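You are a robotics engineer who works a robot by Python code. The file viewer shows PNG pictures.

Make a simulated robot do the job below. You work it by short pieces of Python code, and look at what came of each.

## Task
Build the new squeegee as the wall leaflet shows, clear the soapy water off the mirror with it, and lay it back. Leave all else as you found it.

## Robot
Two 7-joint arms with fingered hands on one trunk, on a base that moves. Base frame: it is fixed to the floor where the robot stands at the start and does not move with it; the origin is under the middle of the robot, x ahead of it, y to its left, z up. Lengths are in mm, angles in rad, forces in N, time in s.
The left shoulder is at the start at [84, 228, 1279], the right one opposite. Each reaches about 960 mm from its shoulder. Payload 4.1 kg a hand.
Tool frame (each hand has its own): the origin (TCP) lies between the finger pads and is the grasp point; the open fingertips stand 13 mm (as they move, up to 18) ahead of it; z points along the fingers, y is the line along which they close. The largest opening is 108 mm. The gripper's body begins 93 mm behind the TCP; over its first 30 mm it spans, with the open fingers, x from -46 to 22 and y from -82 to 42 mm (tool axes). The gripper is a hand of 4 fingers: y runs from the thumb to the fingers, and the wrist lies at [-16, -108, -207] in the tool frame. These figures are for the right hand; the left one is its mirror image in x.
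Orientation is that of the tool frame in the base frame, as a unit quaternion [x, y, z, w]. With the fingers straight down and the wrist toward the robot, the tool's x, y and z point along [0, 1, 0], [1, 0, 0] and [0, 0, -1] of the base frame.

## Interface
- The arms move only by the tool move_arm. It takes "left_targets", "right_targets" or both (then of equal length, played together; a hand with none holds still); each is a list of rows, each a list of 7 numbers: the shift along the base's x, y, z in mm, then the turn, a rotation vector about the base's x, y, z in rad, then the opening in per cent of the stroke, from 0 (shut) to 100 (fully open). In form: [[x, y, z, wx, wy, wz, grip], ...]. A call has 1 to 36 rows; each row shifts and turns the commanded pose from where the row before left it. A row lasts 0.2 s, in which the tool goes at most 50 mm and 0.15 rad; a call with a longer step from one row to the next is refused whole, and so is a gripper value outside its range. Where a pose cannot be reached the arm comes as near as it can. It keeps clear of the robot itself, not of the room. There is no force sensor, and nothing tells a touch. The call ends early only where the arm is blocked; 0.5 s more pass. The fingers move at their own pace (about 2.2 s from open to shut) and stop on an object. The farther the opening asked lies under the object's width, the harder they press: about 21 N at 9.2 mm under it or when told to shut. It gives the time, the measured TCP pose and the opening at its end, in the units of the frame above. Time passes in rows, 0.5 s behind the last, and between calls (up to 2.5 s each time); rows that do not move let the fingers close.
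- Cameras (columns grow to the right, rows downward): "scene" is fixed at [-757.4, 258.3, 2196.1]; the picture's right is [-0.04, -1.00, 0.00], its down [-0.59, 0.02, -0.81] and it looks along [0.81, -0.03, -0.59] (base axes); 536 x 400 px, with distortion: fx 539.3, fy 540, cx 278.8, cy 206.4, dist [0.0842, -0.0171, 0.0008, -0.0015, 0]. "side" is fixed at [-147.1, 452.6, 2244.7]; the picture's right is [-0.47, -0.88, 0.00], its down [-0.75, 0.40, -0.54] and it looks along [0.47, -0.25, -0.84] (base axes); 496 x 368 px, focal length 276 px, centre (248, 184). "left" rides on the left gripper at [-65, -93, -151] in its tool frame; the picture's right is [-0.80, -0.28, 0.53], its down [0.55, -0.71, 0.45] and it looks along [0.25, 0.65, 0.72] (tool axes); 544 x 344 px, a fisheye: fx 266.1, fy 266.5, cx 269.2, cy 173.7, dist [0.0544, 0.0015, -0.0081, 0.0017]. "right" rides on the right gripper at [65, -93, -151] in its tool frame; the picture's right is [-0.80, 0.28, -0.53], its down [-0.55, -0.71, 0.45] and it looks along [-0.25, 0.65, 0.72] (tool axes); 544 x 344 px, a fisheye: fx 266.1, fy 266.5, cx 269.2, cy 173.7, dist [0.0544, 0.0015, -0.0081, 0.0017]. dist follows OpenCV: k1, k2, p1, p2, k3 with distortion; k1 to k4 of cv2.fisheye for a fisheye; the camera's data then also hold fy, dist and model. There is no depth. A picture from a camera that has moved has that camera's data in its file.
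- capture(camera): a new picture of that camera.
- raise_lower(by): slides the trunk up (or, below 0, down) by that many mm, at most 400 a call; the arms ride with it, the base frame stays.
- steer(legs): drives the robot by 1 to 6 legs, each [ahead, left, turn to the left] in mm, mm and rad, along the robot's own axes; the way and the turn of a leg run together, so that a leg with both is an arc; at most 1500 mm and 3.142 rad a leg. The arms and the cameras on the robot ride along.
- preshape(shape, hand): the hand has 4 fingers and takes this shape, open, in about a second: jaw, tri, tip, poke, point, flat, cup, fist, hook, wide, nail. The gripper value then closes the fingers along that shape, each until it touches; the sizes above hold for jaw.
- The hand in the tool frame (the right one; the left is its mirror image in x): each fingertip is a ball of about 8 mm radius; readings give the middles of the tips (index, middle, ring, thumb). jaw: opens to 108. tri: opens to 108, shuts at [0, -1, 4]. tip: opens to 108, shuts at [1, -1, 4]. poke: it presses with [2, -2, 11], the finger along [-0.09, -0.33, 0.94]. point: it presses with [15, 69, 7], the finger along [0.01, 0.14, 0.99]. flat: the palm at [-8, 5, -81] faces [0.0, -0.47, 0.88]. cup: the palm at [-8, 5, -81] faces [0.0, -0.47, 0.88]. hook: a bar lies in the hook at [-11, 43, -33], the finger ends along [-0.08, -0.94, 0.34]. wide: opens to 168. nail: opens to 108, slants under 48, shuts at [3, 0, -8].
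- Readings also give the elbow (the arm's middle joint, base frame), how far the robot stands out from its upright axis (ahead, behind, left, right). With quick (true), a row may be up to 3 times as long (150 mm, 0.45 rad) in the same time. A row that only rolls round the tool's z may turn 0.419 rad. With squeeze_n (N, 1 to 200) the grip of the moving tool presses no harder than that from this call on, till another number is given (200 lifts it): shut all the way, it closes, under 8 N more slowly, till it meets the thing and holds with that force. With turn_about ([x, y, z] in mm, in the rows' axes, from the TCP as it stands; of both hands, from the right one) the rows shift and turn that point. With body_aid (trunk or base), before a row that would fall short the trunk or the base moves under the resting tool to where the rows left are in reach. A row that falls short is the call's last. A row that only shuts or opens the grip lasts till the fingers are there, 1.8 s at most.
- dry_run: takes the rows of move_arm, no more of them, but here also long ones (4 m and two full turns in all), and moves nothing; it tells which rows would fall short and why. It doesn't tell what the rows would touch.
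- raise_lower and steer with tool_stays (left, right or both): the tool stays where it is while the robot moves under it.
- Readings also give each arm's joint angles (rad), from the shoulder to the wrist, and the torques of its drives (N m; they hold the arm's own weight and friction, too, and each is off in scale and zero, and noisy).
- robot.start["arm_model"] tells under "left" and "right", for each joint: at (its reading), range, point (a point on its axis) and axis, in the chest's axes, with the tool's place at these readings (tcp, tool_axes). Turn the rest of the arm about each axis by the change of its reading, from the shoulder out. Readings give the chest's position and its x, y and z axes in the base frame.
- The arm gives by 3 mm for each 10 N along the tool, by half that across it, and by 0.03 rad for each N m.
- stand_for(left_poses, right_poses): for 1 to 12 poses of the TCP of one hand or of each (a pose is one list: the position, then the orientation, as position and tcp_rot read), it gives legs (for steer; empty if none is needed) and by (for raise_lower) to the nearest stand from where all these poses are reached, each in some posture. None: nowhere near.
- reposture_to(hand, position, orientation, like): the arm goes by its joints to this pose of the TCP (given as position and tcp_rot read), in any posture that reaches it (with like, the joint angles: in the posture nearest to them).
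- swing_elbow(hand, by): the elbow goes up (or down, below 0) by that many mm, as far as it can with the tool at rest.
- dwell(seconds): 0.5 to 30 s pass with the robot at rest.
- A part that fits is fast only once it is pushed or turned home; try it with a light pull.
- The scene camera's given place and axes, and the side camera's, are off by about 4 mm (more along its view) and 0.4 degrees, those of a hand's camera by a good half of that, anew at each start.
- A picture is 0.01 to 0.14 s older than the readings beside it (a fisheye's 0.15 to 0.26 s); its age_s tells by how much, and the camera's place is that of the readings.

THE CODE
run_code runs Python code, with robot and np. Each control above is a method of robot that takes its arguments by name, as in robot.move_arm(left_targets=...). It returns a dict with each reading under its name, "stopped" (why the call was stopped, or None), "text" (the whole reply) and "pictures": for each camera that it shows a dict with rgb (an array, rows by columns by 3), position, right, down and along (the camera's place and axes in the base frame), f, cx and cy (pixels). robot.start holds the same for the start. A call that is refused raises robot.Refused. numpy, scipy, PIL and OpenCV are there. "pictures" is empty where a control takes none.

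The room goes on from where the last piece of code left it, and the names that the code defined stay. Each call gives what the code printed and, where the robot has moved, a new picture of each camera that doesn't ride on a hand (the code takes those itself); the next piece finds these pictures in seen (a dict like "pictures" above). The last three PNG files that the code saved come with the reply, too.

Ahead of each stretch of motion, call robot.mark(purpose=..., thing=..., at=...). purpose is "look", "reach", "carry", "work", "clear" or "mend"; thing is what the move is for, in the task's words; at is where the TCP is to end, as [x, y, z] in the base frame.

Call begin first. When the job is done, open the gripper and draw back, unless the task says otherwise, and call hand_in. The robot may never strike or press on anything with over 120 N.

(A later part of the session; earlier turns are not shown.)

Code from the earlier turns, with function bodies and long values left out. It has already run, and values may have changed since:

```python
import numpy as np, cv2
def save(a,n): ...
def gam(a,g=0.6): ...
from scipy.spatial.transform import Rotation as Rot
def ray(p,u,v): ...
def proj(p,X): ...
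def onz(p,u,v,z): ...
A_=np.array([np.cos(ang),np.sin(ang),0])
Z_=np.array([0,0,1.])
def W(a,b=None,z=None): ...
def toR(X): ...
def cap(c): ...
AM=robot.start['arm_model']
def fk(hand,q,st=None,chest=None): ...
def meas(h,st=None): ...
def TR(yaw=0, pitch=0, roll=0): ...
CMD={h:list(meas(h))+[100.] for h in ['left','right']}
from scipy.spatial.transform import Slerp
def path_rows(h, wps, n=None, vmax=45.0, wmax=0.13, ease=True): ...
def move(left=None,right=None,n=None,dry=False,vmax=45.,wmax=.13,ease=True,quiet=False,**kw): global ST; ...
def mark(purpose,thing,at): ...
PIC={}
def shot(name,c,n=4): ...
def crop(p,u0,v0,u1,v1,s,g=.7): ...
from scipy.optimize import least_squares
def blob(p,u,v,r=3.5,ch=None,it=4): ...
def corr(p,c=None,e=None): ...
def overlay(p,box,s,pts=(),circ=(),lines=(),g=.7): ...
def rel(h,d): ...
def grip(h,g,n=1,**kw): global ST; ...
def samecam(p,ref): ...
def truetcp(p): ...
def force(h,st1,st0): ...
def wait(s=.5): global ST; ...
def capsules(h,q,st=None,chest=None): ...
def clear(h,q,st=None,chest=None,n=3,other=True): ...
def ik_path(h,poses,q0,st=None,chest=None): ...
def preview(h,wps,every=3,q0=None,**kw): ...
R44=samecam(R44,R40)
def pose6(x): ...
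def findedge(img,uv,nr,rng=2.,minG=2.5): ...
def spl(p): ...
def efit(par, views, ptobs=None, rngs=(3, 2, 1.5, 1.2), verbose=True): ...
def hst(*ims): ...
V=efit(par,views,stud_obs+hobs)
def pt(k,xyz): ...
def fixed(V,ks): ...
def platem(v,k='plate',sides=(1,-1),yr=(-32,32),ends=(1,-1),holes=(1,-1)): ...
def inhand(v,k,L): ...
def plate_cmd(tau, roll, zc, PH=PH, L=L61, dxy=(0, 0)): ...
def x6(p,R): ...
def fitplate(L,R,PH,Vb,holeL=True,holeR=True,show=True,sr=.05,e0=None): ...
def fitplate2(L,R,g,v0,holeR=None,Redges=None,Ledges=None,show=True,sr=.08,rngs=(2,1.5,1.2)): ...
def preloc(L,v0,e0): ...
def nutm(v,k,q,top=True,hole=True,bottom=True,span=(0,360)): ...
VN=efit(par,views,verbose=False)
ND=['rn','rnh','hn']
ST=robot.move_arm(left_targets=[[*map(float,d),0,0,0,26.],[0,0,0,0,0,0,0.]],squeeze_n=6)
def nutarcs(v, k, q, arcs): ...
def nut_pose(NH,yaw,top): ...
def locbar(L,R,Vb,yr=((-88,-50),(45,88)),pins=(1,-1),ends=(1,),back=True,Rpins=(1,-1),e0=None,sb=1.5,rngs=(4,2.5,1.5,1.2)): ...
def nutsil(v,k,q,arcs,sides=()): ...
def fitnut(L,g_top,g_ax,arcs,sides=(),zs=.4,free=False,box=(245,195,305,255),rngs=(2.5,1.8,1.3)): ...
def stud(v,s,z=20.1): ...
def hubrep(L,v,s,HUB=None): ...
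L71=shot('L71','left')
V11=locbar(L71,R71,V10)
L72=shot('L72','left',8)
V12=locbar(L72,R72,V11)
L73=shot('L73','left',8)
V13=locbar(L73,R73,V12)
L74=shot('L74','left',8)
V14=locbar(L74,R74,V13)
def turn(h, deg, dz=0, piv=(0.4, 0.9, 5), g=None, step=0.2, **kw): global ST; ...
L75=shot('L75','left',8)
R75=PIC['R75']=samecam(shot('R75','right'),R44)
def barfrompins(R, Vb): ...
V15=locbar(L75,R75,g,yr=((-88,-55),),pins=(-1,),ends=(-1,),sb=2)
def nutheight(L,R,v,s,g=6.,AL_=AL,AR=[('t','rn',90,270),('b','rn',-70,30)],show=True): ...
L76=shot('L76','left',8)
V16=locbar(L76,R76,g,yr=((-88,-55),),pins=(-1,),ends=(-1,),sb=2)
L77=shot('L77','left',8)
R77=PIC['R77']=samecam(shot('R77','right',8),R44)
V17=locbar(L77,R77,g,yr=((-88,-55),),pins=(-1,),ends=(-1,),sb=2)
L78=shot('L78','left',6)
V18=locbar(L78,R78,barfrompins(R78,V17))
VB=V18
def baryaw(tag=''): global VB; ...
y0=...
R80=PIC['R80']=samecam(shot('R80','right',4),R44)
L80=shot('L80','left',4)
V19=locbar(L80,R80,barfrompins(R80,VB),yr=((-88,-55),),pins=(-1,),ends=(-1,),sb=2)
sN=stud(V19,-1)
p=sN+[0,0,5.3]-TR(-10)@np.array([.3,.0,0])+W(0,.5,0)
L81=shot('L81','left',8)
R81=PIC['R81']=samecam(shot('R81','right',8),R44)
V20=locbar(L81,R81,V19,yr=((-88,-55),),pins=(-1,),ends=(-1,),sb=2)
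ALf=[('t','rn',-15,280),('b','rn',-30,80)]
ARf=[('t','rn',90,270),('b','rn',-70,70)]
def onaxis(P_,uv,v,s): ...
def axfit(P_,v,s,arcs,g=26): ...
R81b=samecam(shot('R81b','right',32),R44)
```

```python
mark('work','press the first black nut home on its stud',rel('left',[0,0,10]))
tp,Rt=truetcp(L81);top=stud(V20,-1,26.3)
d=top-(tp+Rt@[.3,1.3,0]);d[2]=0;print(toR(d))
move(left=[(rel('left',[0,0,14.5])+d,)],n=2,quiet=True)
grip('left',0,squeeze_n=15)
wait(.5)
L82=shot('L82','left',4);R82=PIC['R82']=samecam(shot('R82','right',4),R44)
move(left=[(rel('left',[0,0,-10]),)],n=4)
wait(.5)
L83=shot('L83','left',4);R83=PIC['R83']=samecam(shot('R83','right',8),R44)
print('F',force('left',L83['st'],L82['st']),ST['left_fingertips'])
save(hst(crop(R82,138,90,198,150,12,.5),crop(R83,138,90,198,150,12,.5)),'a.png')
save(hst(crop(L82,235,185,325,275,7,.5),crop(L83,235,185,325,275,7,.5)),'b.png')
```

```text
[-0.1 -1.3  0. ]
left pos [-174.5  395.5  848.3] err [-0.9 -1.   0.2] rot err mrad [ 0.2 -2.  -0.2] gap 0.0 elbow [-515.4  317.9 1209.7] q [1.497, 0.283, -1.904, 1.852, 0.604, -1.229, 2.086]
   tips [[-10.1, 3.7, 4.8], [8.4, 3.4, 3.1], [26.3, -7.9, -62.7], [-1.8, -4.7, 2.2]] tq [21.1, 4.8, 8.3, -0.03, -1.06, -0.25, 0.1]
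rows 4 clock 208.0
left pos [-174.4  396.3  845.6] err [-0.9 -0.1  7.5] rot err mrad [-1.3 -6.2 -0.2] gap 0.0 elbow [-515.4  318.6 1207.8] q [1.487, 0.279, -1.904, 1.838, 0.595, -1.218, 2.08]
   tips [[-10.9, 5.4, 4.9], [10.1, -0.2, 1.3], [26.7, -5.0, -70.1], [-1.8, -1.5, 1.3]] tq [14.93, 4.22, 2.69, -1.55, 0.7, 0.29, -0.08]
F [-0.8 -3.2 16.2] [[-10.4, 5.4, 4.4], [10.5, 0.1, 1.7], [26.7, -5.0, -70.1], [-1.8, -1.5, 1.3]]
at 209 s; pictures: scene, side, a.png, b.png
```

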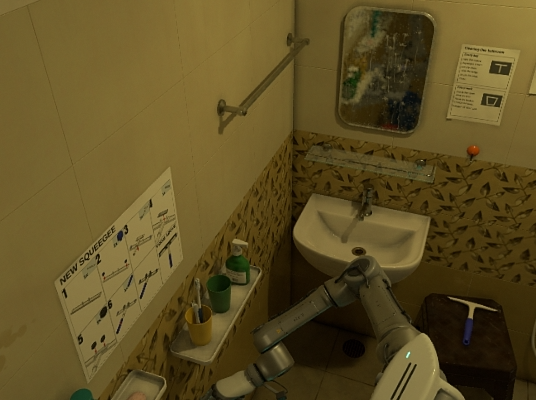

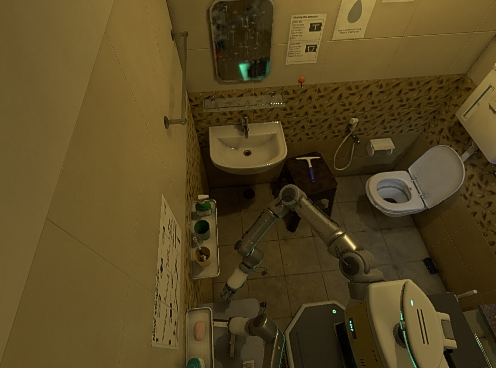

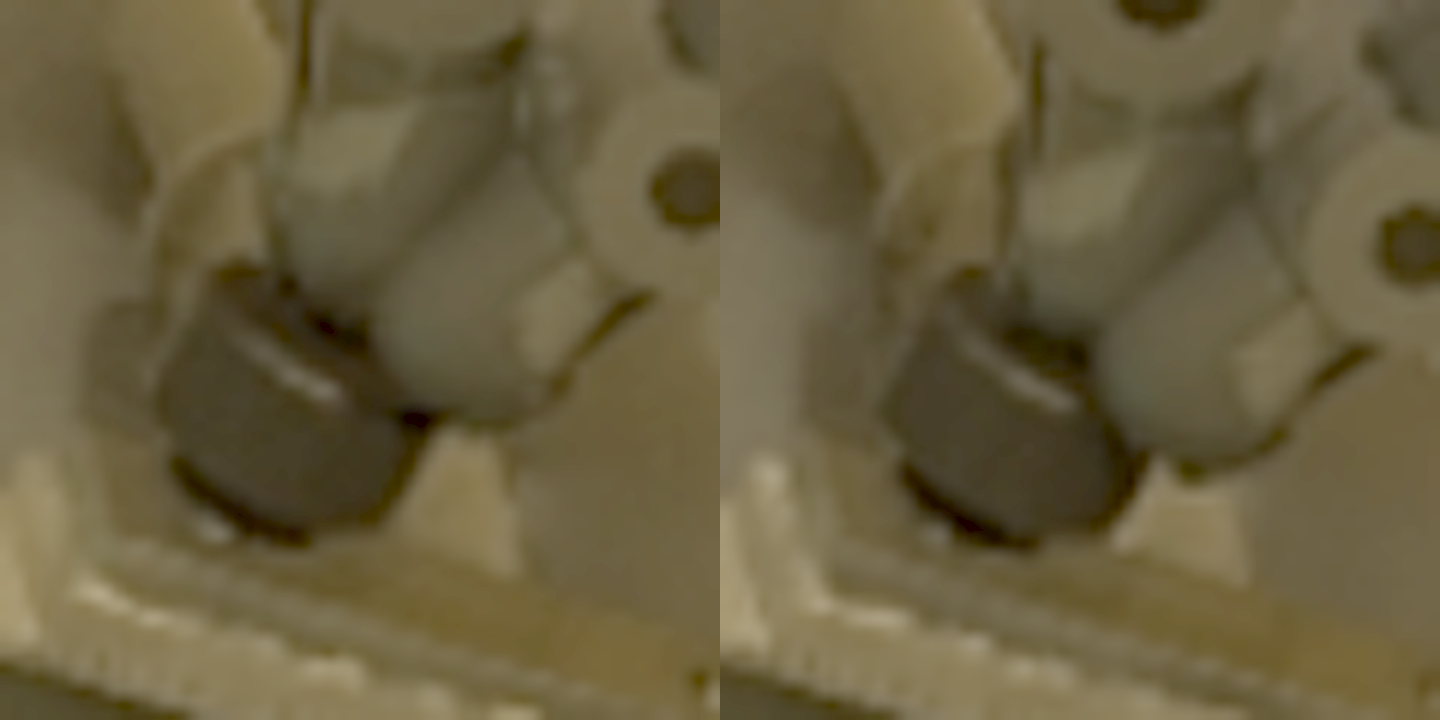

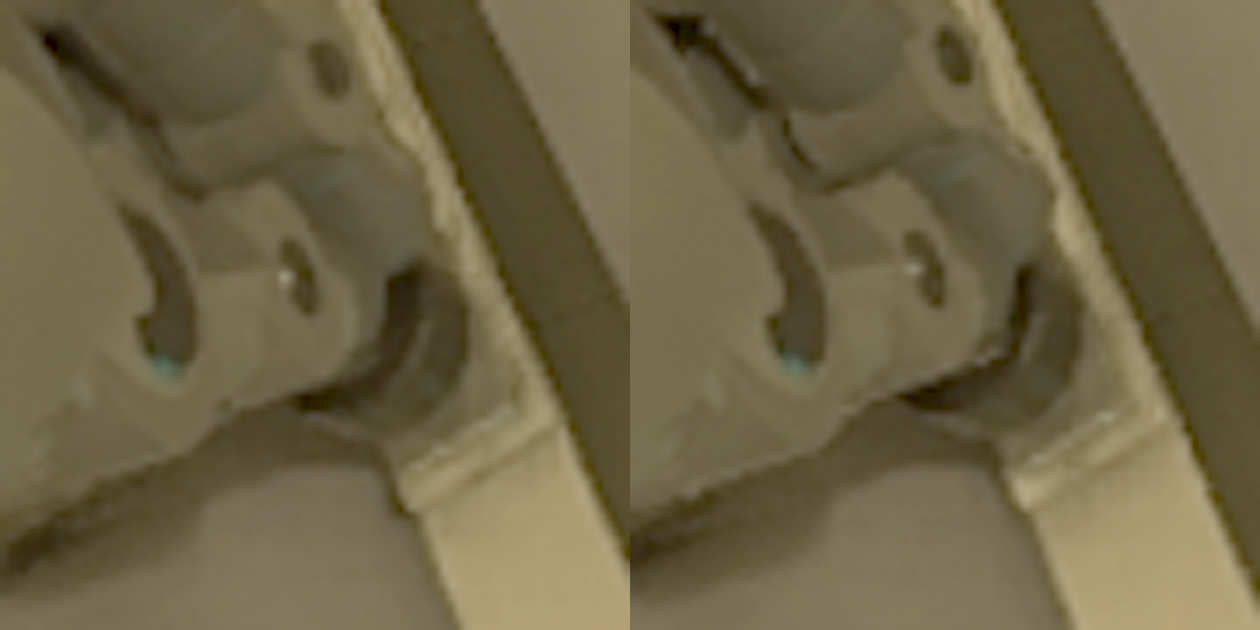

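```python
move(left=[(rel('left',[0,-.5,-6]),)],n=3)
wait(.5)
L84=shot('L84','left',4);R84=PIC['R84']=samecam(shot('R84','right',8),R44)
print('F',force('left',L84['st'],L82['st']),ST['left_fingertips'])
save(hst(crop(R82,138,90,198,150,12,.5),crop(R84,138,90,198,150,12,.5)),'a.png')
```

```text
rows 3 clock 209.7
left pos [-173.8  394.7  845.4] err [-0.3 -1.2 13.3] rot err mrad [ 3.1 -9.7 -2.1] gap 0.0 elbow [-514.7  319.6 1206.2] q [1.482, 0.278, -1.904, 1.833, 0.592, -1.218, 2.079]
   tips [[-11.1, 7.0, 4.8], [10.2, 0.2, 0.5], [26.7, -5.0, -70.1], [-2.3, 0.6, 0.9]] tq [10.65, 2.07, -0.03, -1.13, 1.72, 1.14, -0.11]
F [-4.5 -5.  26.8] [[-11.1, 7.0, 4.8], [9.7, -0.6, 0.9], [27.4, -4.4, -70.3], [-3.1, 0.6, 1.5]]
at 210 s; pictures: scene, side, a.png
```

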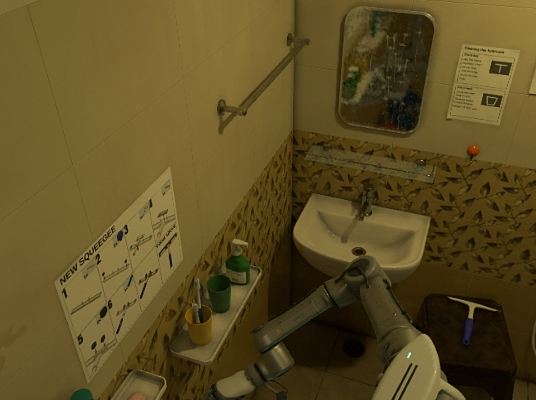

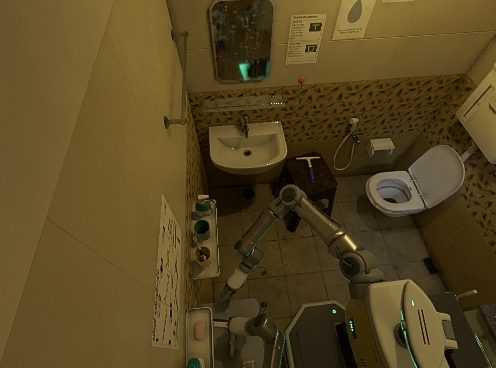

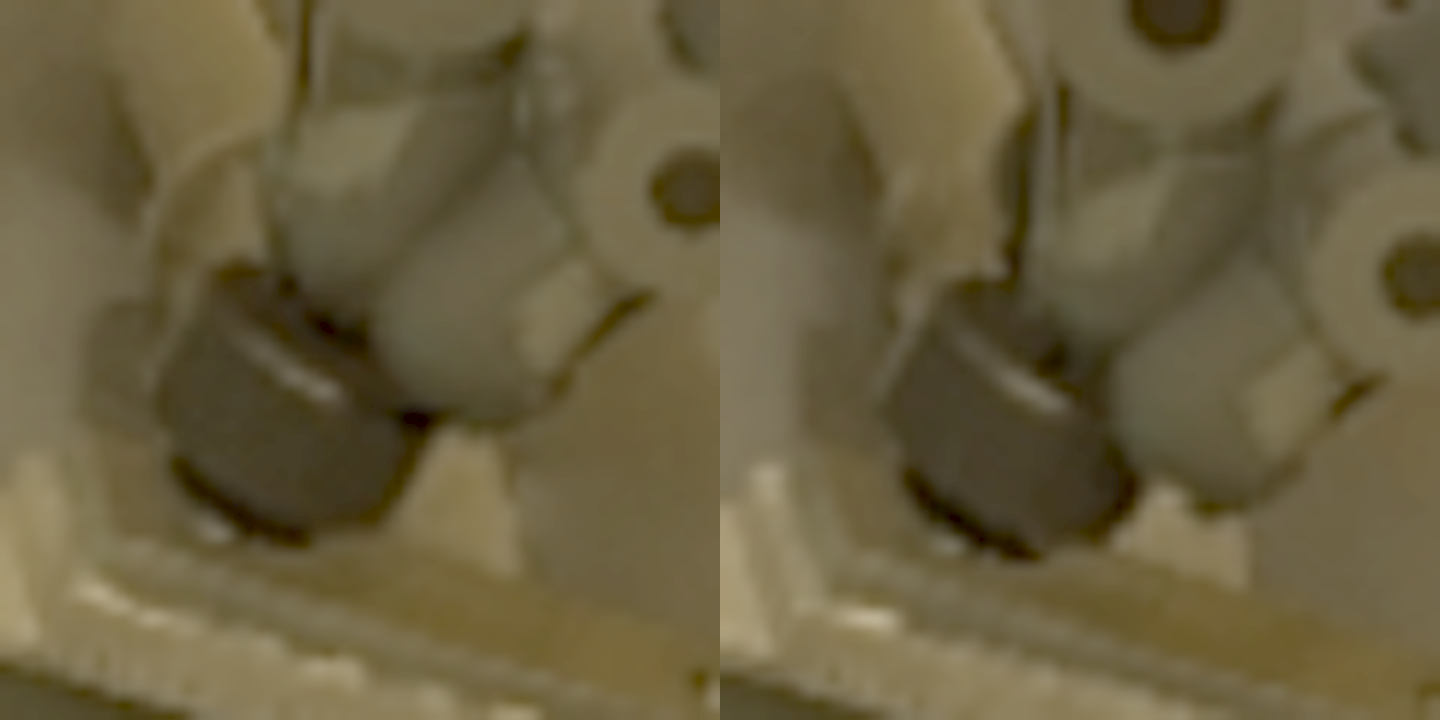

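```python
def facets(L,top,ax,ref,t0=60,t1=250,h=0):
    # radial edge residual of the top rim against angle (measured from direction ref about ax)
    q=corr(L);e1=ref-ax*(ax@ref);e1/=np.linalg.norm(e1);e2=np.cross(ax,e1);d=q['position']-top;th=np.arctan2(d@e2,d@e1)
    t=th+np.radians(np.arange(t0,t1,2.));U=np.cos(t)[:,None]*e1+np.sin(t)[:,None]*e2;X=top+10.3*U-h*ax
    uv=proj(q,X);rd=proj(q,X+U)-uv;tg=proj(q,X+.2*np.cross(ax,U))-uv;tg/=np.linalg.norm(tg,axis=1)[:,None];nr=np.stack([tg[:,1],-tg[:,0]],1)
    e,ok,gm=findedge(spl(L),uv,nr,1.8,1.);r=((e-uv)*nr).sum(1)/(rd*nr).sum(1)
    return t[ok],r[ok]
def spec(t,r,N):
    A=np.stack([np.ones_like(t),np.cos(t),np.sin(t),np.cos(2*t),np.sin(2*t),np.cos(N*t),np.sin(N*t)],1);w=np.ones(len(t))
    for _ in range(5):
        c=np.linalg.lstsq(A*w[:,None],r*w,rcond=None)[0];w=1/np.sqrt(1+((A@c-r)/.12)**2)
    return round(float(np.hypot(*c[5:])),3),round(float(np.degrees(np.arctan2(c[6],c[5]))/N),1)
for k in('L42','L5','L17','L40'):
    t,r=facets(PIC[k],W(*VN['nA'][:3]),Z_,A_,60,300);print(k,[(N,)+spec(t,r,N) for N in(10,12,14,16,18,20)])
for k,tp_ in(('L67',[-.35,-.53,-1]),('L68',[.1,.8,-1.15]),('L69',[.3,1,-1.2]),('L70',[.1,1.1,-1.2])):
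    tp,Rt=truetcp(PIC[k]);t,r=facets(PIC[k],tp+Rt@tp_,-Rt[:,2],Rt[:,0]);print(k,'hand frame',[(N,)+spec(t,r,N) for N in(12,14,16)])
for k,v,h in(('L74',V14,27.2),('L75',V15,26.6),('L76',V16,25),('L77',V17,25.8),('L78',V18,26.8),('L80',V19,25),('L81',V20,26.1)):
    tp,Rt=truetcp(PIC[k]);t,r=facets(PIC[k],stud(v,-1,h),Z_,Rt[:,0]);t2,r2=facets(PIC[k],stud(v,-1,h),Z_,pose6(v['bar'])[1][:,0]);print(k,'hand',[(N,)+spec(t,r,N) for N in(12,14,16)],'bar',[(N,)+spec(t2,r2,N) for N in(12,14,16)])
```

```text
L42 [(10, 0.073, -4.7), (12, 0.088, 6.9), (14, 0.048, 11.2), (16, 0.036, -10.7), (18, 0.017, -9.7), (20, 0.061, -5.6)]
L5 [(10, 0.062, -1.8), (12, 0.05, 1.0), (14, 0.124, 2.9), (16, 0.016, -0.1), (18, 0.061, 1.4), (20, 0.028, 3.5)]
L17 [(10, 0.011, -10.5), (12, 0.027, -11.9), (14, 0.069, 0.0), (16, 0.026, -2.3), (18, 0.028, 4.5), (20, 0.006, 1.5)]
L40 [(10, 0.032, -1.5), (12, 0.028, 9.4), (14, 0.102, -1.2), (16, 0.038, 1.4), (18, 0.034, 3.6), (20, 0.044, -5.3)]
L67 hand frame [(12, 0.033, 5.8), (14, 0.112, -12.6), (16, 0.052, 2.2)]
L68 hand frame [(12, 0.055, 3.3), (14, 0.069, -5.7), (16, 0.041, -5.3)]
L69 hand frame [(12, 0.081, 4.0), (14, 0.1, -7.5), (16, 0.064, 2.9)]
L70 hand frame [(12, 0.211, 1.2), (14, 0.253, -5.2), (16, 0.102, -1.2)]
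L74 hand [(12, 0.066, 7.6), (14, 0.17, -7.1), (16, 0.126, 1.3)] bar [(12, 0.066, -5.7), (14, 0.17, -11.9), (16, 0.126, 3.0)]
L75 hand [(12, 0.072, 6.7), (14, 0.122, -1.8), (16, 0.074, -2.9)] bar [(12, 0.072, -4.6), (14, 0.122, 12.6), (16, 0.074, 8.3)]
L76 hand [(12, 0.292, 6.2), (14, 0.233, -0.4), (16, 0.187, 7.1)] bar [(12, 0.292, -11.0), (14, 0.233, -0.5), (16, 0.187, -2.6)]
L77 hand [(12, 0.005, -11.0), (14, 0.142, 9.0), (16, 0.035, 10.1)] bar [(12, 0.005, 14.5), (14, 0.142, 4.6), (16, 0.035, 5.7)]
L78 hand [(12, 0.08, -2.0), (14, 0.153, 4.8), (16, 0.066, 7.0)] bar [(12, 0.08, -12.2), (14, 0.153, 3.2), (16, 0.066, -10.7)]
L80 hand [(12, 0.084, -11.5), (14, 0.069, -5.9), (16, 0.102, -0.9)] bar [(12, 0.084, 5.2), (14, 0.069, -2.1), (16, 0.102, -6.8)]
L81 hand [(12, 0.131, 12.1), (14, 0.08, -7.5), (16, 0.105, -6.1)] bar [(12, 0.131, 11.7), (14, 0.08, -8.0), (16, 0.105, -6.5)]
at 210 s; pictures: none, as the robot has not moved
```

```python
mark('work','screw the first black nut onto the near stud',stud(V20,-1,25.5))
move(left=[(rel('left',[0,.5,17]),)],n=4,quiet=True)
grip('left',26)
R85=PIC['R85']=samecam(shot('R85','right',8),R44);L85=shot('L85','left',4)
V21=locbar(L85,R85,barfrompins(R85,V20),yr=((-88,-55),),pins=(-1,),ends=(-1,),sb=2);sN=stud(V21,-1);print(toR(sN))
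print(axfit(R85,V21,-1,[('b','rn',20,70)]))
p=sN+[0,0,3.8]-TR(62)@np.array([.3,.3,0])+W(0,0,0)
r=move(left=[(p+[0,0,1],TR(10)),(p,TR(62))],wmax=.148,dry=True)
move(left=[(p+[0,0,1],TR(10)),(p,TR(62))],wmax=.148)
wait(.5)
L86=shot('L86','left',6);R86=PIC['R86']=samecam(shot('R86','right',6),R44)
V22=locbar(L86,R86,V21);hubrep(L86,V22,-1)
save(hst(gam(L86['rgb'],.7),gam(R86['rgb'],.7)),'b.png')
```

```text
left pos [-174.7  396.2  849.4] err [-1.1 -0.2  0.3] rot err mrad [-2.  -0.2  2.3] gap 27.2 elbow [-512.6  321.4 1212.2] q [1.491, 0.279, -1.906, 1.843, 0.599, -1.227, 2.084]
   tips [[-9.8, 21.3, 4.5], [9.3, 20.5, 3.8], [26.2, -8.3, -59.1], [0.7, -21.5, 2.8]] tq [20.82, 4.57, 8.32, -0.03, -1.08, -0.25, 0.07]
bar [-170.11, 421.13, 808.05] [0.04, 0.46, -9.32] eL [0.1, -0.6, -0.3]
[-173.8  397.3  828.1]
26.81
11 rows; every row is in reach
left fingertips at the last pose, as now bent (base frame): [[-16.0, 456.0, 828.0], [-30.0, 444.0, 828.0], [-26.0, 410.0, 892.0], [3.0, 416.0, 829.0]]
rows 11 clock 215.5
left pos [-175.1  397.3  832.2] err [-1.7 -0.1  0.3] rot err mrad [0.3 5.7 3. ] gap 27.0 elbow [-412.9  284.4 1145.2] q [1.368, -0.03, -1.642, 1.393, 1.126, -1.854, 2.82]
   tips [[-9.8, 21.3, 4.5], [9.1, 22.3, 3.4], [26.2, -8.3, -59.1], [0.7, -21.5, 2.8]] tq [20.12, 2.54, 7.61, 0.79, -0.98, -0.67, 0.08]
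bar [-170.47, 421.25, 808.07] [0.04, 0.79, -9.27] eL [0.9, 1.6, -0.1]
hub - stud top [-0.6, 1.22, -8.64] axis [-0.012, 0.014, 1.0]
at 216 s; pictures: scene, side, b.png
```

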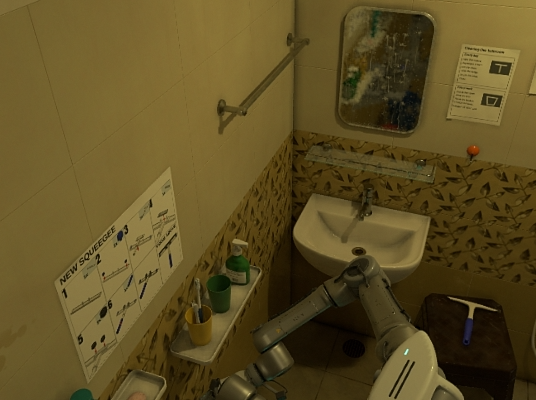

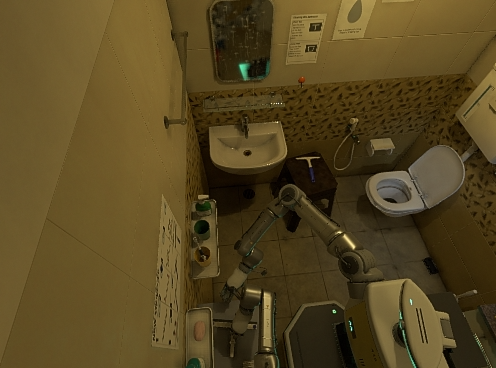

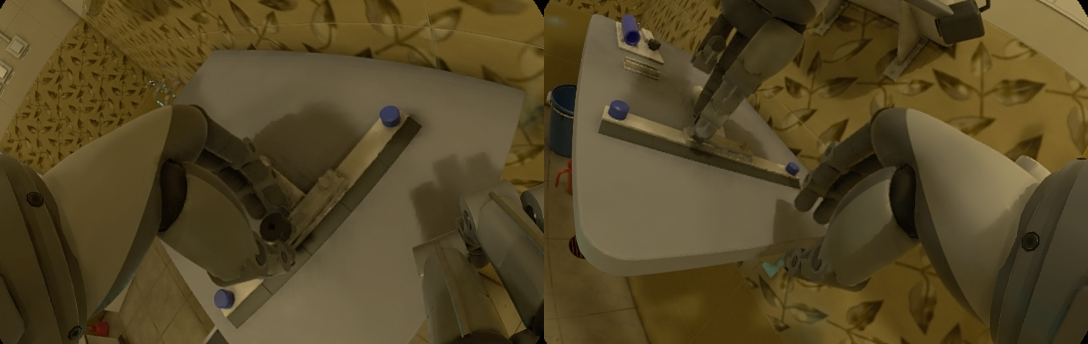

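```python
d=W(.5,-1,0)
ST=robot.move_arm(left_targets=[[*map(float,d),0,0,0,26.],[0,0,0,0,0,0,0.]],squeeze_n=10);CMD['left'][0]=CMD['left'][0]+d;CMD['left'][2]=0
VB=V22;y0=baryaw('start');s0=dict(ST)
turn('left',-25,dz=.8,piv=(.2,0,5),step=.148)
wait(.5);y=baryaw('25')
L87=shot('L87','left',6);R87=PIC['R87']=samecam(shot('R87','right',6),R44)
save(hst(gam(L87['rgb'],.7),gam(R87['rgb'],.7)),'b.png')
```

```text
start bar [-172.1, 422.9] -8.9
left pos [-172.5  395.3  833.8] err [ 0.4 -1.1  1.1] rot err mrad [ 4.2  4.7 -2.1] gap 16.0 elbow [-444.9  299.  1169.2] q [1.414, 0.065, -1.758, 1.6, 0.953, -1.686, 2.58]
   tips [[-10.1, 14.4, 3.4], [10.2, 14.0, 4.2], [26.9, -4.5, -70.7], [0.1, -15.0, 2.6]] tq [20.14, 3.64, 8.61, 0.18, -1.13, -0.59, 0.12]
25 bar [-218.1, 336.3] -0.0
at 219 s; pictures: scene, side, b.png
```

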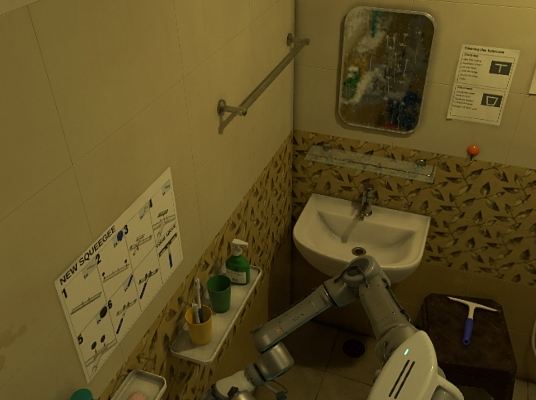

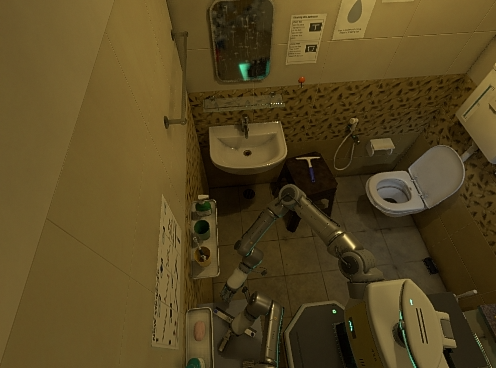

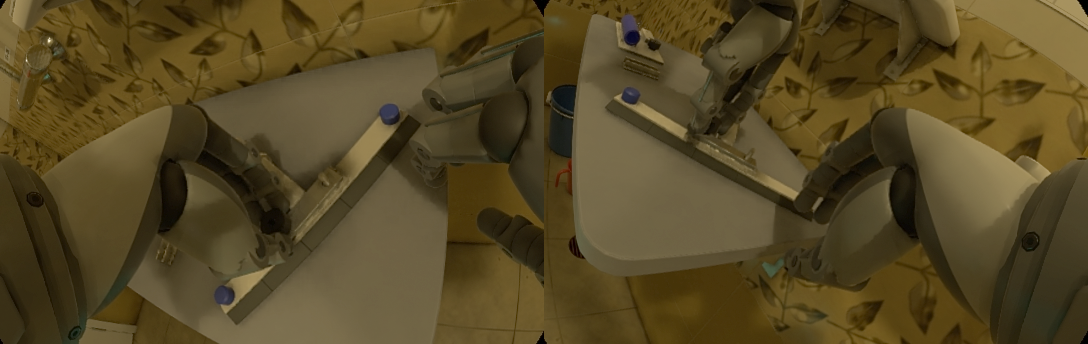

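```python
mark('mend','turn the bar back straight',CMD['left'][0])
turn('left',29,dz=-.3,piv=(.2,0,5),step=.148)
move(left=[(rel('left',[0,0,-1.5]),)],n=1,quiet=True)
wait(.5)
L88=shot('L88','left',6);R88=PIC['R88']=samecam(shot('R88','right',6),R44)
V23=locbar(L88,R88,barfrompins(R88,V22));hubrep(L88,V23,-1)
bp,bR=pose6(V23['bar']);pinN=bp+bR@[0,-99.4,9.3];print(toR(pinN))
POKE=np.array([2,-2,11.]);Rr=TR(-15,-60)
wps=[(W(-60,330,850),TR(30,-45)),(W(-150,290,848),TR(-5,-58)),(pinN+[0,0,12]-Rr@POKE,Rr)]
o=preview('right',wps);move(right=wps,dry=True)
def segd(a0,a1,b0,b1):
    t=np.linspace(0,1,12)[:,None];A=a0+t*(a1-a0);B=b0+t*(b1-b0);return np.linalg.norm(A[:,None]-B[None],axis=2).min()
def armgap(qL,qR):
    cl=capsules('left',qL);cr=capsules('right',qR);return sorted([(round(segd(a[0],a[1],b[0],b[1])-a[2]-b[2]),i,j) for i,a in cl.items() for j,b in cr.items()])[:2]
for q,e in o[::2]: print(armgap(ST['left_joint angles'],q))
oo=ik_path('left',[(CMD['left'][0],TR(y)) for y in range(60,-90,-15)],ST['left_joint angles'])
print([armgap(q,o[-1][0])[0] for q,e in oo])
```

```text
left pos [-172.4  395.5  832.5] err [ 0.5 -0.9  0.1] rot err mrad [0.  2.8 1.5] gap 13.6 elbow [-406.8  280.6 1145.5] q [1.379, -0.045, -1.637, 1.365, 1.173, -1.861, 2.869]
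   tips [[-10.1, 14.4, 3.4], [7.9, 14.5, 3.9], [26.9, -4.5, -70.7], [0.1, -16.3, 3.0]] tq [19.92, 2.43, 7.27, 0.18, -1.02, -0.66, 0.06]
bar [-199.3, 320.2, 808.06] [0.05, 0.9, -0.88] eL [-2.4, -5.0, 0.1]
hub - stud top [22.98, 96.34, -9.23] axis [-0.011, 0.016, 1.0]
[-200.7  220.8  817.3]
0 [0.54, 1.28, -1.08, 1.77, -2.56, -0.14, -2.55] err 0.000 [ 283.   77. 1147.] [(47, 'palm', 'cupshelf'), (78, 'flange', 'cupshelf'), (81, 'wrist', 'cupshelf')]
3 [-0.24, 0.94, -0.32, 2.01, -2.53, -0.06, -3.0] err 0.000 [ 244. -121. 1011.] [(90, 'palm', 'table'), (104, 'flange', 'table'), (147, 'palm', 'cupshelf')]
6 [-0.5, 0.3, -0.14, 2.15, -2.86, 0.04, -3.0] err 0.197 [  42. -239.  908.] [(92, 'palm', 'table'), (109, 'flange', 'table'), (174, 'cam', 'table')]
9 [-0.77, -0.18, -0.21, 2.07, -2.86, -0.33, -3.0] err 0.200 [-154. -304.  942.] [(120, 'palm', 'table'), (150, 'flange', 'table'), (205, 'cam', 'table')]
11 [-0.92, -0.29, -0.28, 1.98, -2.86, -0.58, -3.0] err 0.200 [-206. -325.  981.] [(149, 'palm', 'table'), (185, 'flange', 'table'), (226, 'cam', 'table')]
12 rows; right hand would fall short: row 7, 8, 9, 10, 11, 12 (row 7: joint 5, 7 at its end (1 is at the shoulder); short by 20.0 mm and 0.14 rad; another posture of the arm reaches the last pose; with body_aid the robot looks for a place from which the rows are in reach)
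right fingertips at the last pose, as now bent (base frame): [[-105.0, 289.0, 854.0], [-90.0, 277.0, 854.0], [-78.0, 265.0, 857.0], [-110.0, 265.0, 817.0]]
[(42, 'cam', 'palm'), (68, 'flange', 'palm')]
[(59, 'flange', 'palm'), (65, 'wrist', 'palm')]
[(51, 'wrist', 'palm'), (53, 'fore2', 'palm')]
[(37, 'wrist', 'palm'), (40, 'fore2', 'palm')]
[(42, 'wrist', 'palm'), (46, 'fore2', 'palm')]
[(99, 'wrist', 'palm'), (105, 'fore2', 'palm')]
[(106, 'wrist', 'palm'), (87, 'wrist', 'palm'), (79, 'wrist', 'palm'), (84, 'wrist', 'palm'), (100, 'wrist', 'palm'), (124, 'wrist', 'palm'), (128, 'cam', 'palm'), (134, 'cam', 'palm'), (150, 'cam', 'palm'), (172, 'cam', 'palm')]
at 222 s; pictures: scene, side
```

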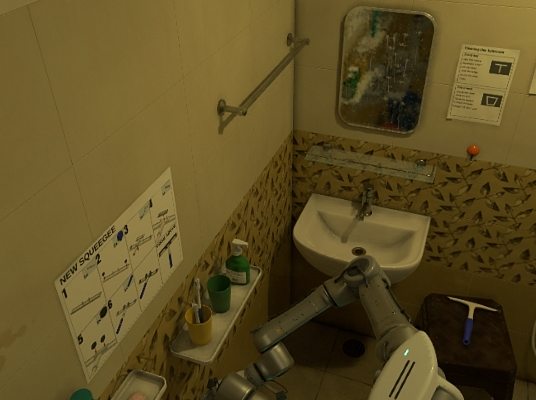

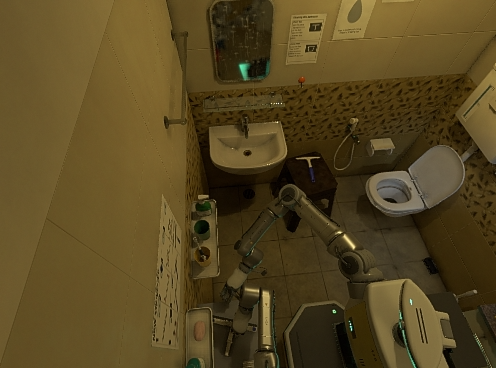

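```python
save(hst(gam(L88['rgb'],.7),gam(R88['rgb'],.7)),'b.png')
def pinblobs(P_):
    a=P_['rgb'].astype(float);m=(a[...,2]-a[...,0]>8).astype(np.uint8);n,lab,stt,cen=cv2.connectedComponentsWithStats(m)
    return [(toR(onz(corr(P_),*cen[i],813.5)),stt[i,4]) for i in range(1,n) if stt[i,4]>15]
L88.pop('e',None);print(pinblobs(L88));R88['e']=V['eR'];print(pinblobs(R88));print(ST['right_joint angles'],robot.start['arm_model']['right']['range'])
```

```text
[(array([-141.9,  517.4,  813.5]), np.int32(145))]
[(array([-462. ,  357.9,  813.5]), np.int32(262)), (array([-197.8,  323.4,  813.5]), np.int32(100))]
[0.688, 1.286, -1.229, 1.74, -2.597, -0.157, -2.461] [[-1.15192, 2.96706], [-0.40143, 2.56563], [-2.56563, 2.56563], [0.03491, 2.51327], [-2.86234, 2.86234], [-2.00713, 2.00713], [-3.00197, 3.00197]]
at 222 s; pictures: b.png
```

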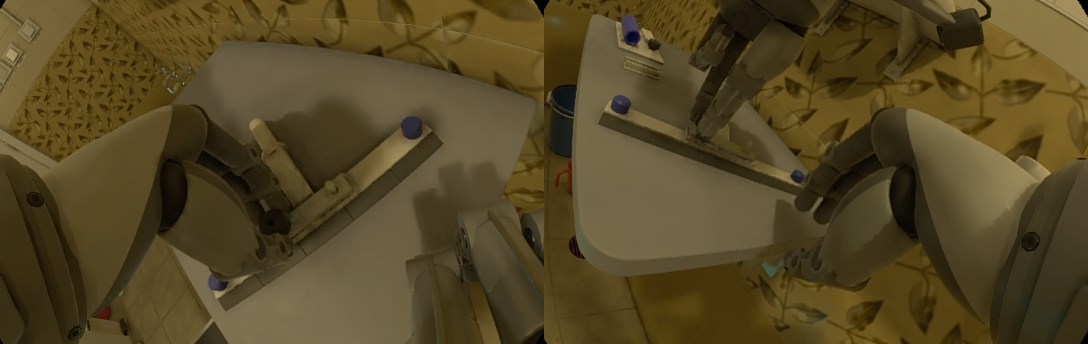

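```python
def barfrom2(pn,pf,Vb):
    d=np.array(pf)-pn;g=Vb['bar'].copy();g[:2]=(np.array(pn)[:2]+pf[:2])/2;g[3:]=(Rot.from_rotvec([0,0,np.arctan2(-d[0],d[1])])*Rot.from_rotvec([0,.012,0])).as_rotvec();return {**Vb,'bar':g}
V23=locbar(L88,R88,barfrom2(np.array([-197.8,323.4]),np.array([-141.9,517.4]),V22),pins=(1,),yr=((-88,-75),(45,88)),back=False,Rpins=(-1,),sb=2);hubrep(L88,V23,-1)
bp,bR=pose6(V23['bar']);pinN=bp+bR@[0,-99.4,9.3];print(toR(pinN))
```

```text
bar [-168.35, 421.14, 808.01] [0.1, 1.05, -16.69] eL [0.2, 0.8, -0.3]
hub - stud top [1.16, 0.19, -9.67] axis [-0.011, 0.018, 1.0]
[-196.7  325.9  817.4]
at 222 s; pictures: none, as the robot has not moved
```

```python
def ikb(h,poses,q0,st=None,chest=None,wl=.02):
    lim=np.array(AM[h]['range']);q=np.array(q0,float);out=[]
    for p,Rm in poses:
        qp=q.copy()
        def f(q):
            t,Rt,P_,ax=fk(h,q,st,chest);m=np.minimum(q-lim[:,0],lim[:,1]-q)
            return np.r_[(p-t)/300*30,30*Rot.from_matrix(Rm@Rt.T).as_rotvec(),.3*(q-qp),np.clip(.35-m,0,None)*.8]
        s=least_squares(f,np.clip(q,lim[:,0]+1e-3,lim[:,1]-1e-3),bounds=(lim[:,0],lim[:,1]),max_nfev=30);q=s.x;out.append((q.copy(),np.abs(s.fun[:6]).max()/30))
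    return out
def poses_of(h,wps,**kw):
    rows,_=path_rows(h,wps,**kw);p,Rm=CMD[h][0].copy(),CMD[h][1];poses=[]
    for r_ in rows: p=p+r_[:3];Rm=Rot.from_rotvec(r_[3:6]).as_matrix()@Rm;poses.append((p,Rm))
    return poses
def TRS(yaw,pitch,spin): return TR(yaw,pitch)@Rot.from_rotvec([0,0,np.radians(spin)]).as_matrix()
def dry(**kw):
    args={h+'_targets':path_rows(h,w)[0] for h,w in kw.items()};return robot.dry_run(**args)['text'].split('\n')[0]
for yaw,pitch,spin in[(45,-60,0),(30,-60,0),(15,-60,0),(0,-60,0),(30,-45,0),(15,-45,0),(0,-45,0),(-15,-45,0),(0,-60,30),(0,-60,-30),(-15,-60,30),(-15,-60,-30),(-15,-60,-60),(-15,-60,60),(60,-60,0),(75,-60,0)]:
    Rr=TRS(yaw,pitch,spin);wps=[(W(-90,330,850),Slerp([0,1],Rot.from_matrix([CMD['right'][1],Rr]))(.5).as_matrix()),(pinN+[0,0,12]-Rr@POKE,Rr)]
    o=ikb('right',poses_of('right',wps)[1::2]+[wps[-1]],ST['right_joint angles'])
    print((yaw,pitch,spin),np.round(o[-1][0],2).tolist(),'%.3f'%max(e for q,e in o),toR(fk('right',o[-1][0])[2][3]).round(),dry(right=wps)[:110])
```

```text
(45, -60, 0) [0.01, 0.86, -0.68, 1.84, -2.72, -0.41, -2.9] 0.000 [215. -42. 976.] every row is in reach
(30, -60, 0) [-0.23, 0.58, -0.42, 1.94, -2.86, -0.23, -3.0] 0.001 [ 139. -135.  919.] every row is in reach
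(15, -60, 0) [-0.33, 0.45, -0.31, 1.97, -2.86, -0.17, -3.0] 0.107 [  94. -175.  904.] right hand would fall short: row 6, 7, 8 (row 6: joint 5, 7 at its end (1 is at the shoulder); short by 13.0 m
(0, -60, 0) [-0.42, 0.3, -0.22, 1.98, -2.86, -0.17, -3.0] 0.215 [  43. -209.  896.] right hand would fall short: row 6, 7, 8, 9 (row 6: joint 5, 7 at its end (1 is at the shoulder); short by 24.
(30, -45, 0) [-0.19, 0.62, -0.4, 2.11, -2.85, 0.22, -2.95] 0.000 [ 153. -117.  925.] every row is in reach
(15, -45, 0) [-0.3, 0.44, -0.27, 2.14, -2.86, 0.3, -3.0] 0.085 [  93. -164.  901.] right hand would fall short: row 5, 6 (row 5: joint 5, 7 at its end (1 is at the shoulder); short by 23.0 mm a
(0, -45, 0) [-0.39, 0.3, -0.17, 2.16, -2.86, 0.31, -3.0] 0.194 [  43. -198.  892.] right hand would fall short: row 5, 6, 7, 8 (row 5: joint 5, 7 at its end (1 is at the shoulder); short by 5.0
(-15, -45, 0) [-0.48, 0.14, -0.09, 2.15, -2.86, 0.26, -3.0] 0.292 [ -15. -231.  892.] right hand would fall short: row 6, 7, 8, 9, 10 (row 6: joint 5, 7 at its end (1 is at the shoulder); short by
(0, -60, 30) [-0.58, -0.17, -0.15, 1.87, -2.86, -0.34, -3.0] 0.111 [-138. -247.  905.] right hand would fall short: row 8, 9, 10, 11, 12 (row 8: joint 5, 7 at its end (1 is at the shoulder); short 
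(0, -60, -30) [-0.15, 0.76, -0.37, 2.13, -2.86, 0.15, -3.0] 0.238 [195. -99. 956.] right hand would fall short: row 5, 6, 7, 8 (row 5: joint 5, 7 at its end (1 is at the shoulder); short by 22.
(-15, -60, 30) [-0.62, -0.35, -0.11, 1.75, -2.86, -0.57, -3.0] 0.229 [-205. -238.  924.] right hand would fall short: row 8, 9, 10, 11, 12, 13, 14 (row 8: joint 5, 7 at its end (1 is at the shoulder)
(-15, -60, -30) [-0.24, 0.65, -0.24, 2.19, -2.86, 0.31, -3.0] 0.340 [ 165. -132.  936.] right hand would fall short: row 5, 6, 7, 8, 9 (row 5: joint 5, 7 at its end (1 is at the shoulder); short by 
(-15, -60, -60) [0.31, 0.97, -0.67, 2.33, -2.86, 0.82, -3.0] 0.327 [ 237.   54. 1032.] right hand would fall short: row 5, 6, 7, 8, 9 (row 5: joint 5, 7 at its end (1 is at the shoulder); short by 
(-15, -60, 60) [-0.58, -0.4, -0.2, 1.58, -2.56, -0.81, -3.0] 0.212 [-224. -222.  925.] right hand would fall short: row 11, 12, 13, 14, 15, 16, 17 (row 11: joint 5, 7 at its end (1 is at the should
(60, -60, 0) [0.37, 1.02, -1.07, 1.7, -2.63, -0.66, -2.8] 0.000 [ 241.   61. 1043.] every row is in reach
(75, -60, 0) [0.76, 1.02, -1.53, 1.53, -2.56, -0.95, -2.71] 0.000 [ 219.  157. 1101.] every row is in reach
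at 222 s; pictures: scene, side
```

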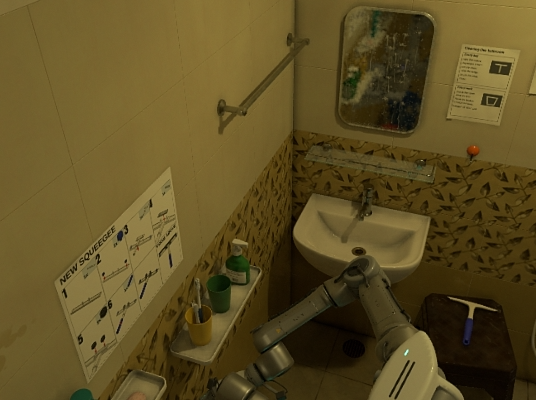

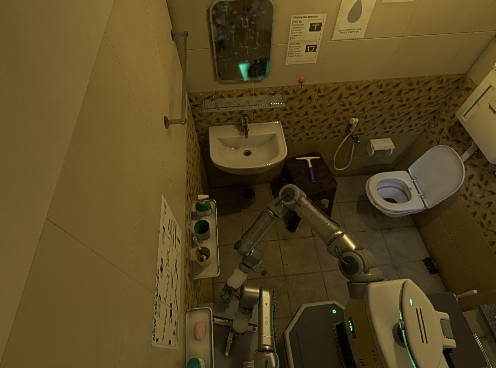

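```python
Rr=TR(42,-58);pr=pinN-Rr@POKE
mark('reach','near end of the bar, to hold it down',pr)
wps=[(W(-70,350,848),TR(44,-42)),(pr+W(32,-26,28),Rr)]
o=ikb('right',poses_of('right',wps),ST['right_joint angles'])
print([armgap(ST['left_joint angles'],q)[0] for q,e in o],clear('right',o[-1][0]))
move(right=wps,vmax=36)
ST=robot.preshape(shape='poke',hand='right');CMD['right'][2]=100
wait(.5);print(ST['right_fingertips'],ST['right_finger_gap'])
R89=shot('R89','right');L89=shot('L89','left')
save(hst(gam(L89['rgb'],.7),gam(R89['rgb'],.7)),'b.png')
tp,Rt=meas('right');print([toR(pr+Rr@np.array(t)).round().tolist() for t in ST['right_fingertips']])
```

```text
[(40, 'cam', 'palm'), (53, 'cam', 'palm'), (49, 'flange', 'palm'), (44, 'flange', 'palm'), (45, 'wrist', 'palm'), (47, 'wrist', 'palm')] [(78, 'flange', 'table'), (80, 'palm', 'table'), (143, 'wrist', 'table')]
rows 7 clock 224.0
right pos [-157.9  292.2  854.1] err [-0.2 -2.9  1.2] rot err mrad [ 3.5  0.1 -2.9] gap 27.0 elbow [238.1 -80.2 996.8] q [-0.099, 0.935, -0.623, 1.95, -2.585, -0.386, -3.035]
   tips [[9.4, 20.5, 3.8], [-9.6, 20.7, 3.7], [-27.6, 21.9, 0.3], [-1.1, -22.3, 2.7]] tq [5.48, 10.12, 5.82, 6.7, 1.06, -1.36, 0.08]
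[[2.6, 1.3, 2.8], [-9.9, -3.7, -50.5], [-27.1, -7.9, -59.1], [5.7, -2.3, -44.9]] 0.1
[[-194.0, 322.0, 825.0], [-152.0, 294.0, 849.0], [-133.0, 299.0, 850.0], [-168.0, 288.0, 847.0]]
at 226 s; pictures: scene, side, b.png
```

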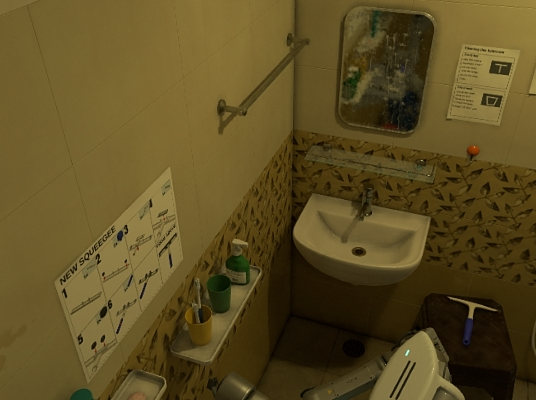

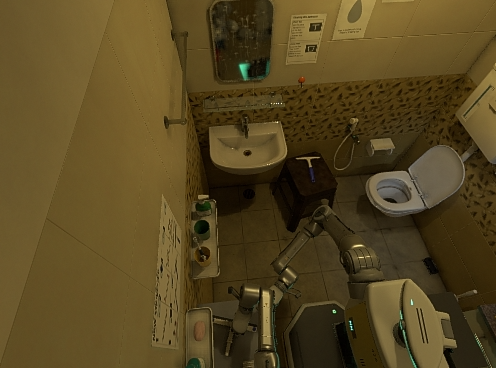

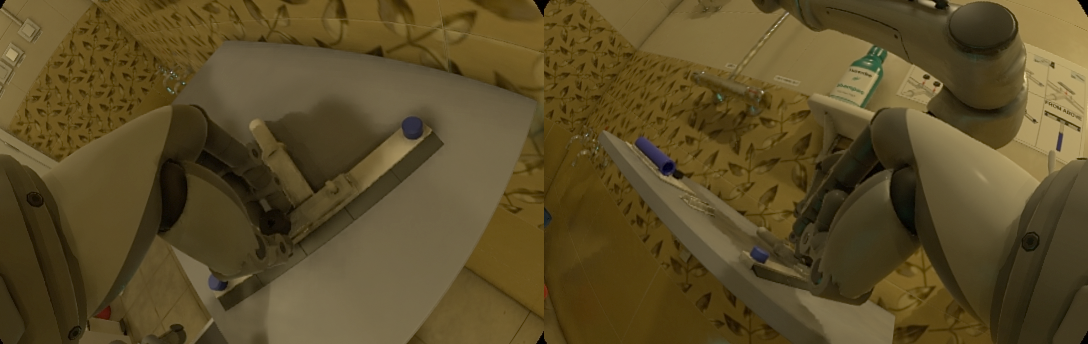

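```python
R89=shot('R89','right',16)
save(hst(crop(R89,350,45,430,125,9,.8),crop(R89,190,205,290,300,7.5,.6)),'a.png')
q=corr(R89);c=np.array(pinblobs(R89),dtype=object);print(c)
a=R89['rgb'].astype(float);m=(a[...,2]-a[...,0]>5);m[:,:200]=0;m[:230]=0;m[:,240:]=0;yy,xx=np.nonzero(m);uv=(xx.mean(),yy.mean());print(uv,proj(q,pinN-[0,0,4.5]))
o,d=ray(q,*uv);X=o+d*((pinN-o)@d);print('pin seen minus known',toR(X-(pinN-[0,0,4.5])))
```

```text
[[array([-494.6,  379.5,  813.5]) np.int32(451)]
 [array([-195.8,  320.6,  813.5]) np.int32(107)]]
(np.float64(214.7153846153846), np.float64(253.84615384615384)) [216.4 254.3]
pin seen minus known [-0.9 -1.5 -0.3]
at 226 s; pictures: a.png
```

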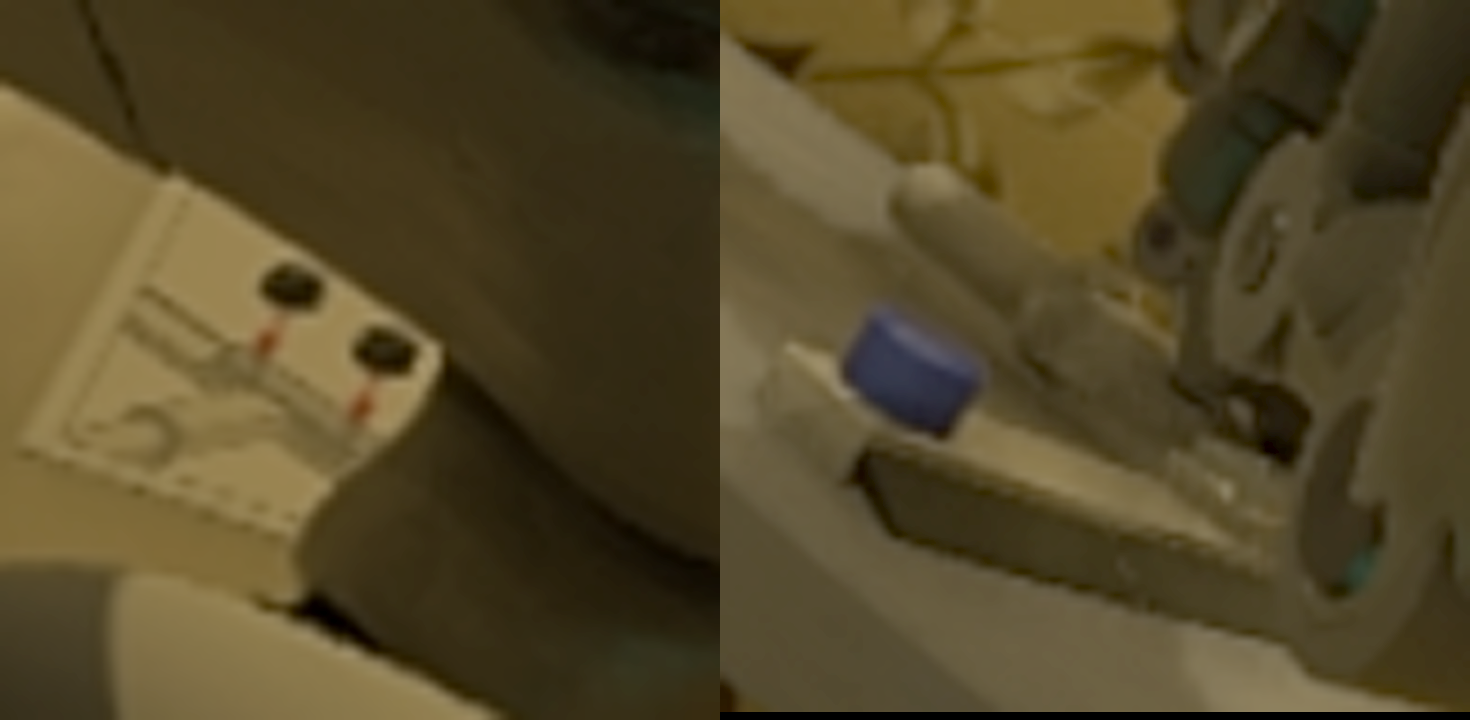

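```python
Rr=TR(45,-58);ball=np.array([2.6,1.3,2.8]);pr=pinN+W(-.7,0,7.5)-Rr@ball
move(right=[(pr+W(6,-5,10),Rr),(pr+[0,0,4],Rr)],vmax=16)
wait(.5);R90=shot('R90','right');L90=shot('L90','left')
print(toR(meas('right')[0]+meas('right')[1]@ball-pinN))
save(hst(crop(L90,190,250,270,330,8,.6),crop(R90,225,185,315,275,7,.6)),'a.png')
```

```text
rows 5 clock 227.6
right pos [-194.8  325.5  831.3] err [-1.4 -0.   2. ] rot err mrad [0.8 1.9 2.1] gap 0.1 elbow [215.9 -34.3 978.8] q [0.051, 0.862, -0.724, 1.831, -2.642, -0.382, -2.978]
   tips [[2.6, 1.3, 2.8], [-9.9, -3.7, -50.5], [-27.1, -7.9, -59.1], [6.1, -2.4, -43.8]] tq [8.14, 9.85, 5.81, 7.02, 1.18, -1.34, 0.09]
[-1.7 -0.4 13.6]
at 228 s; pictures: scene, side, a.png
```

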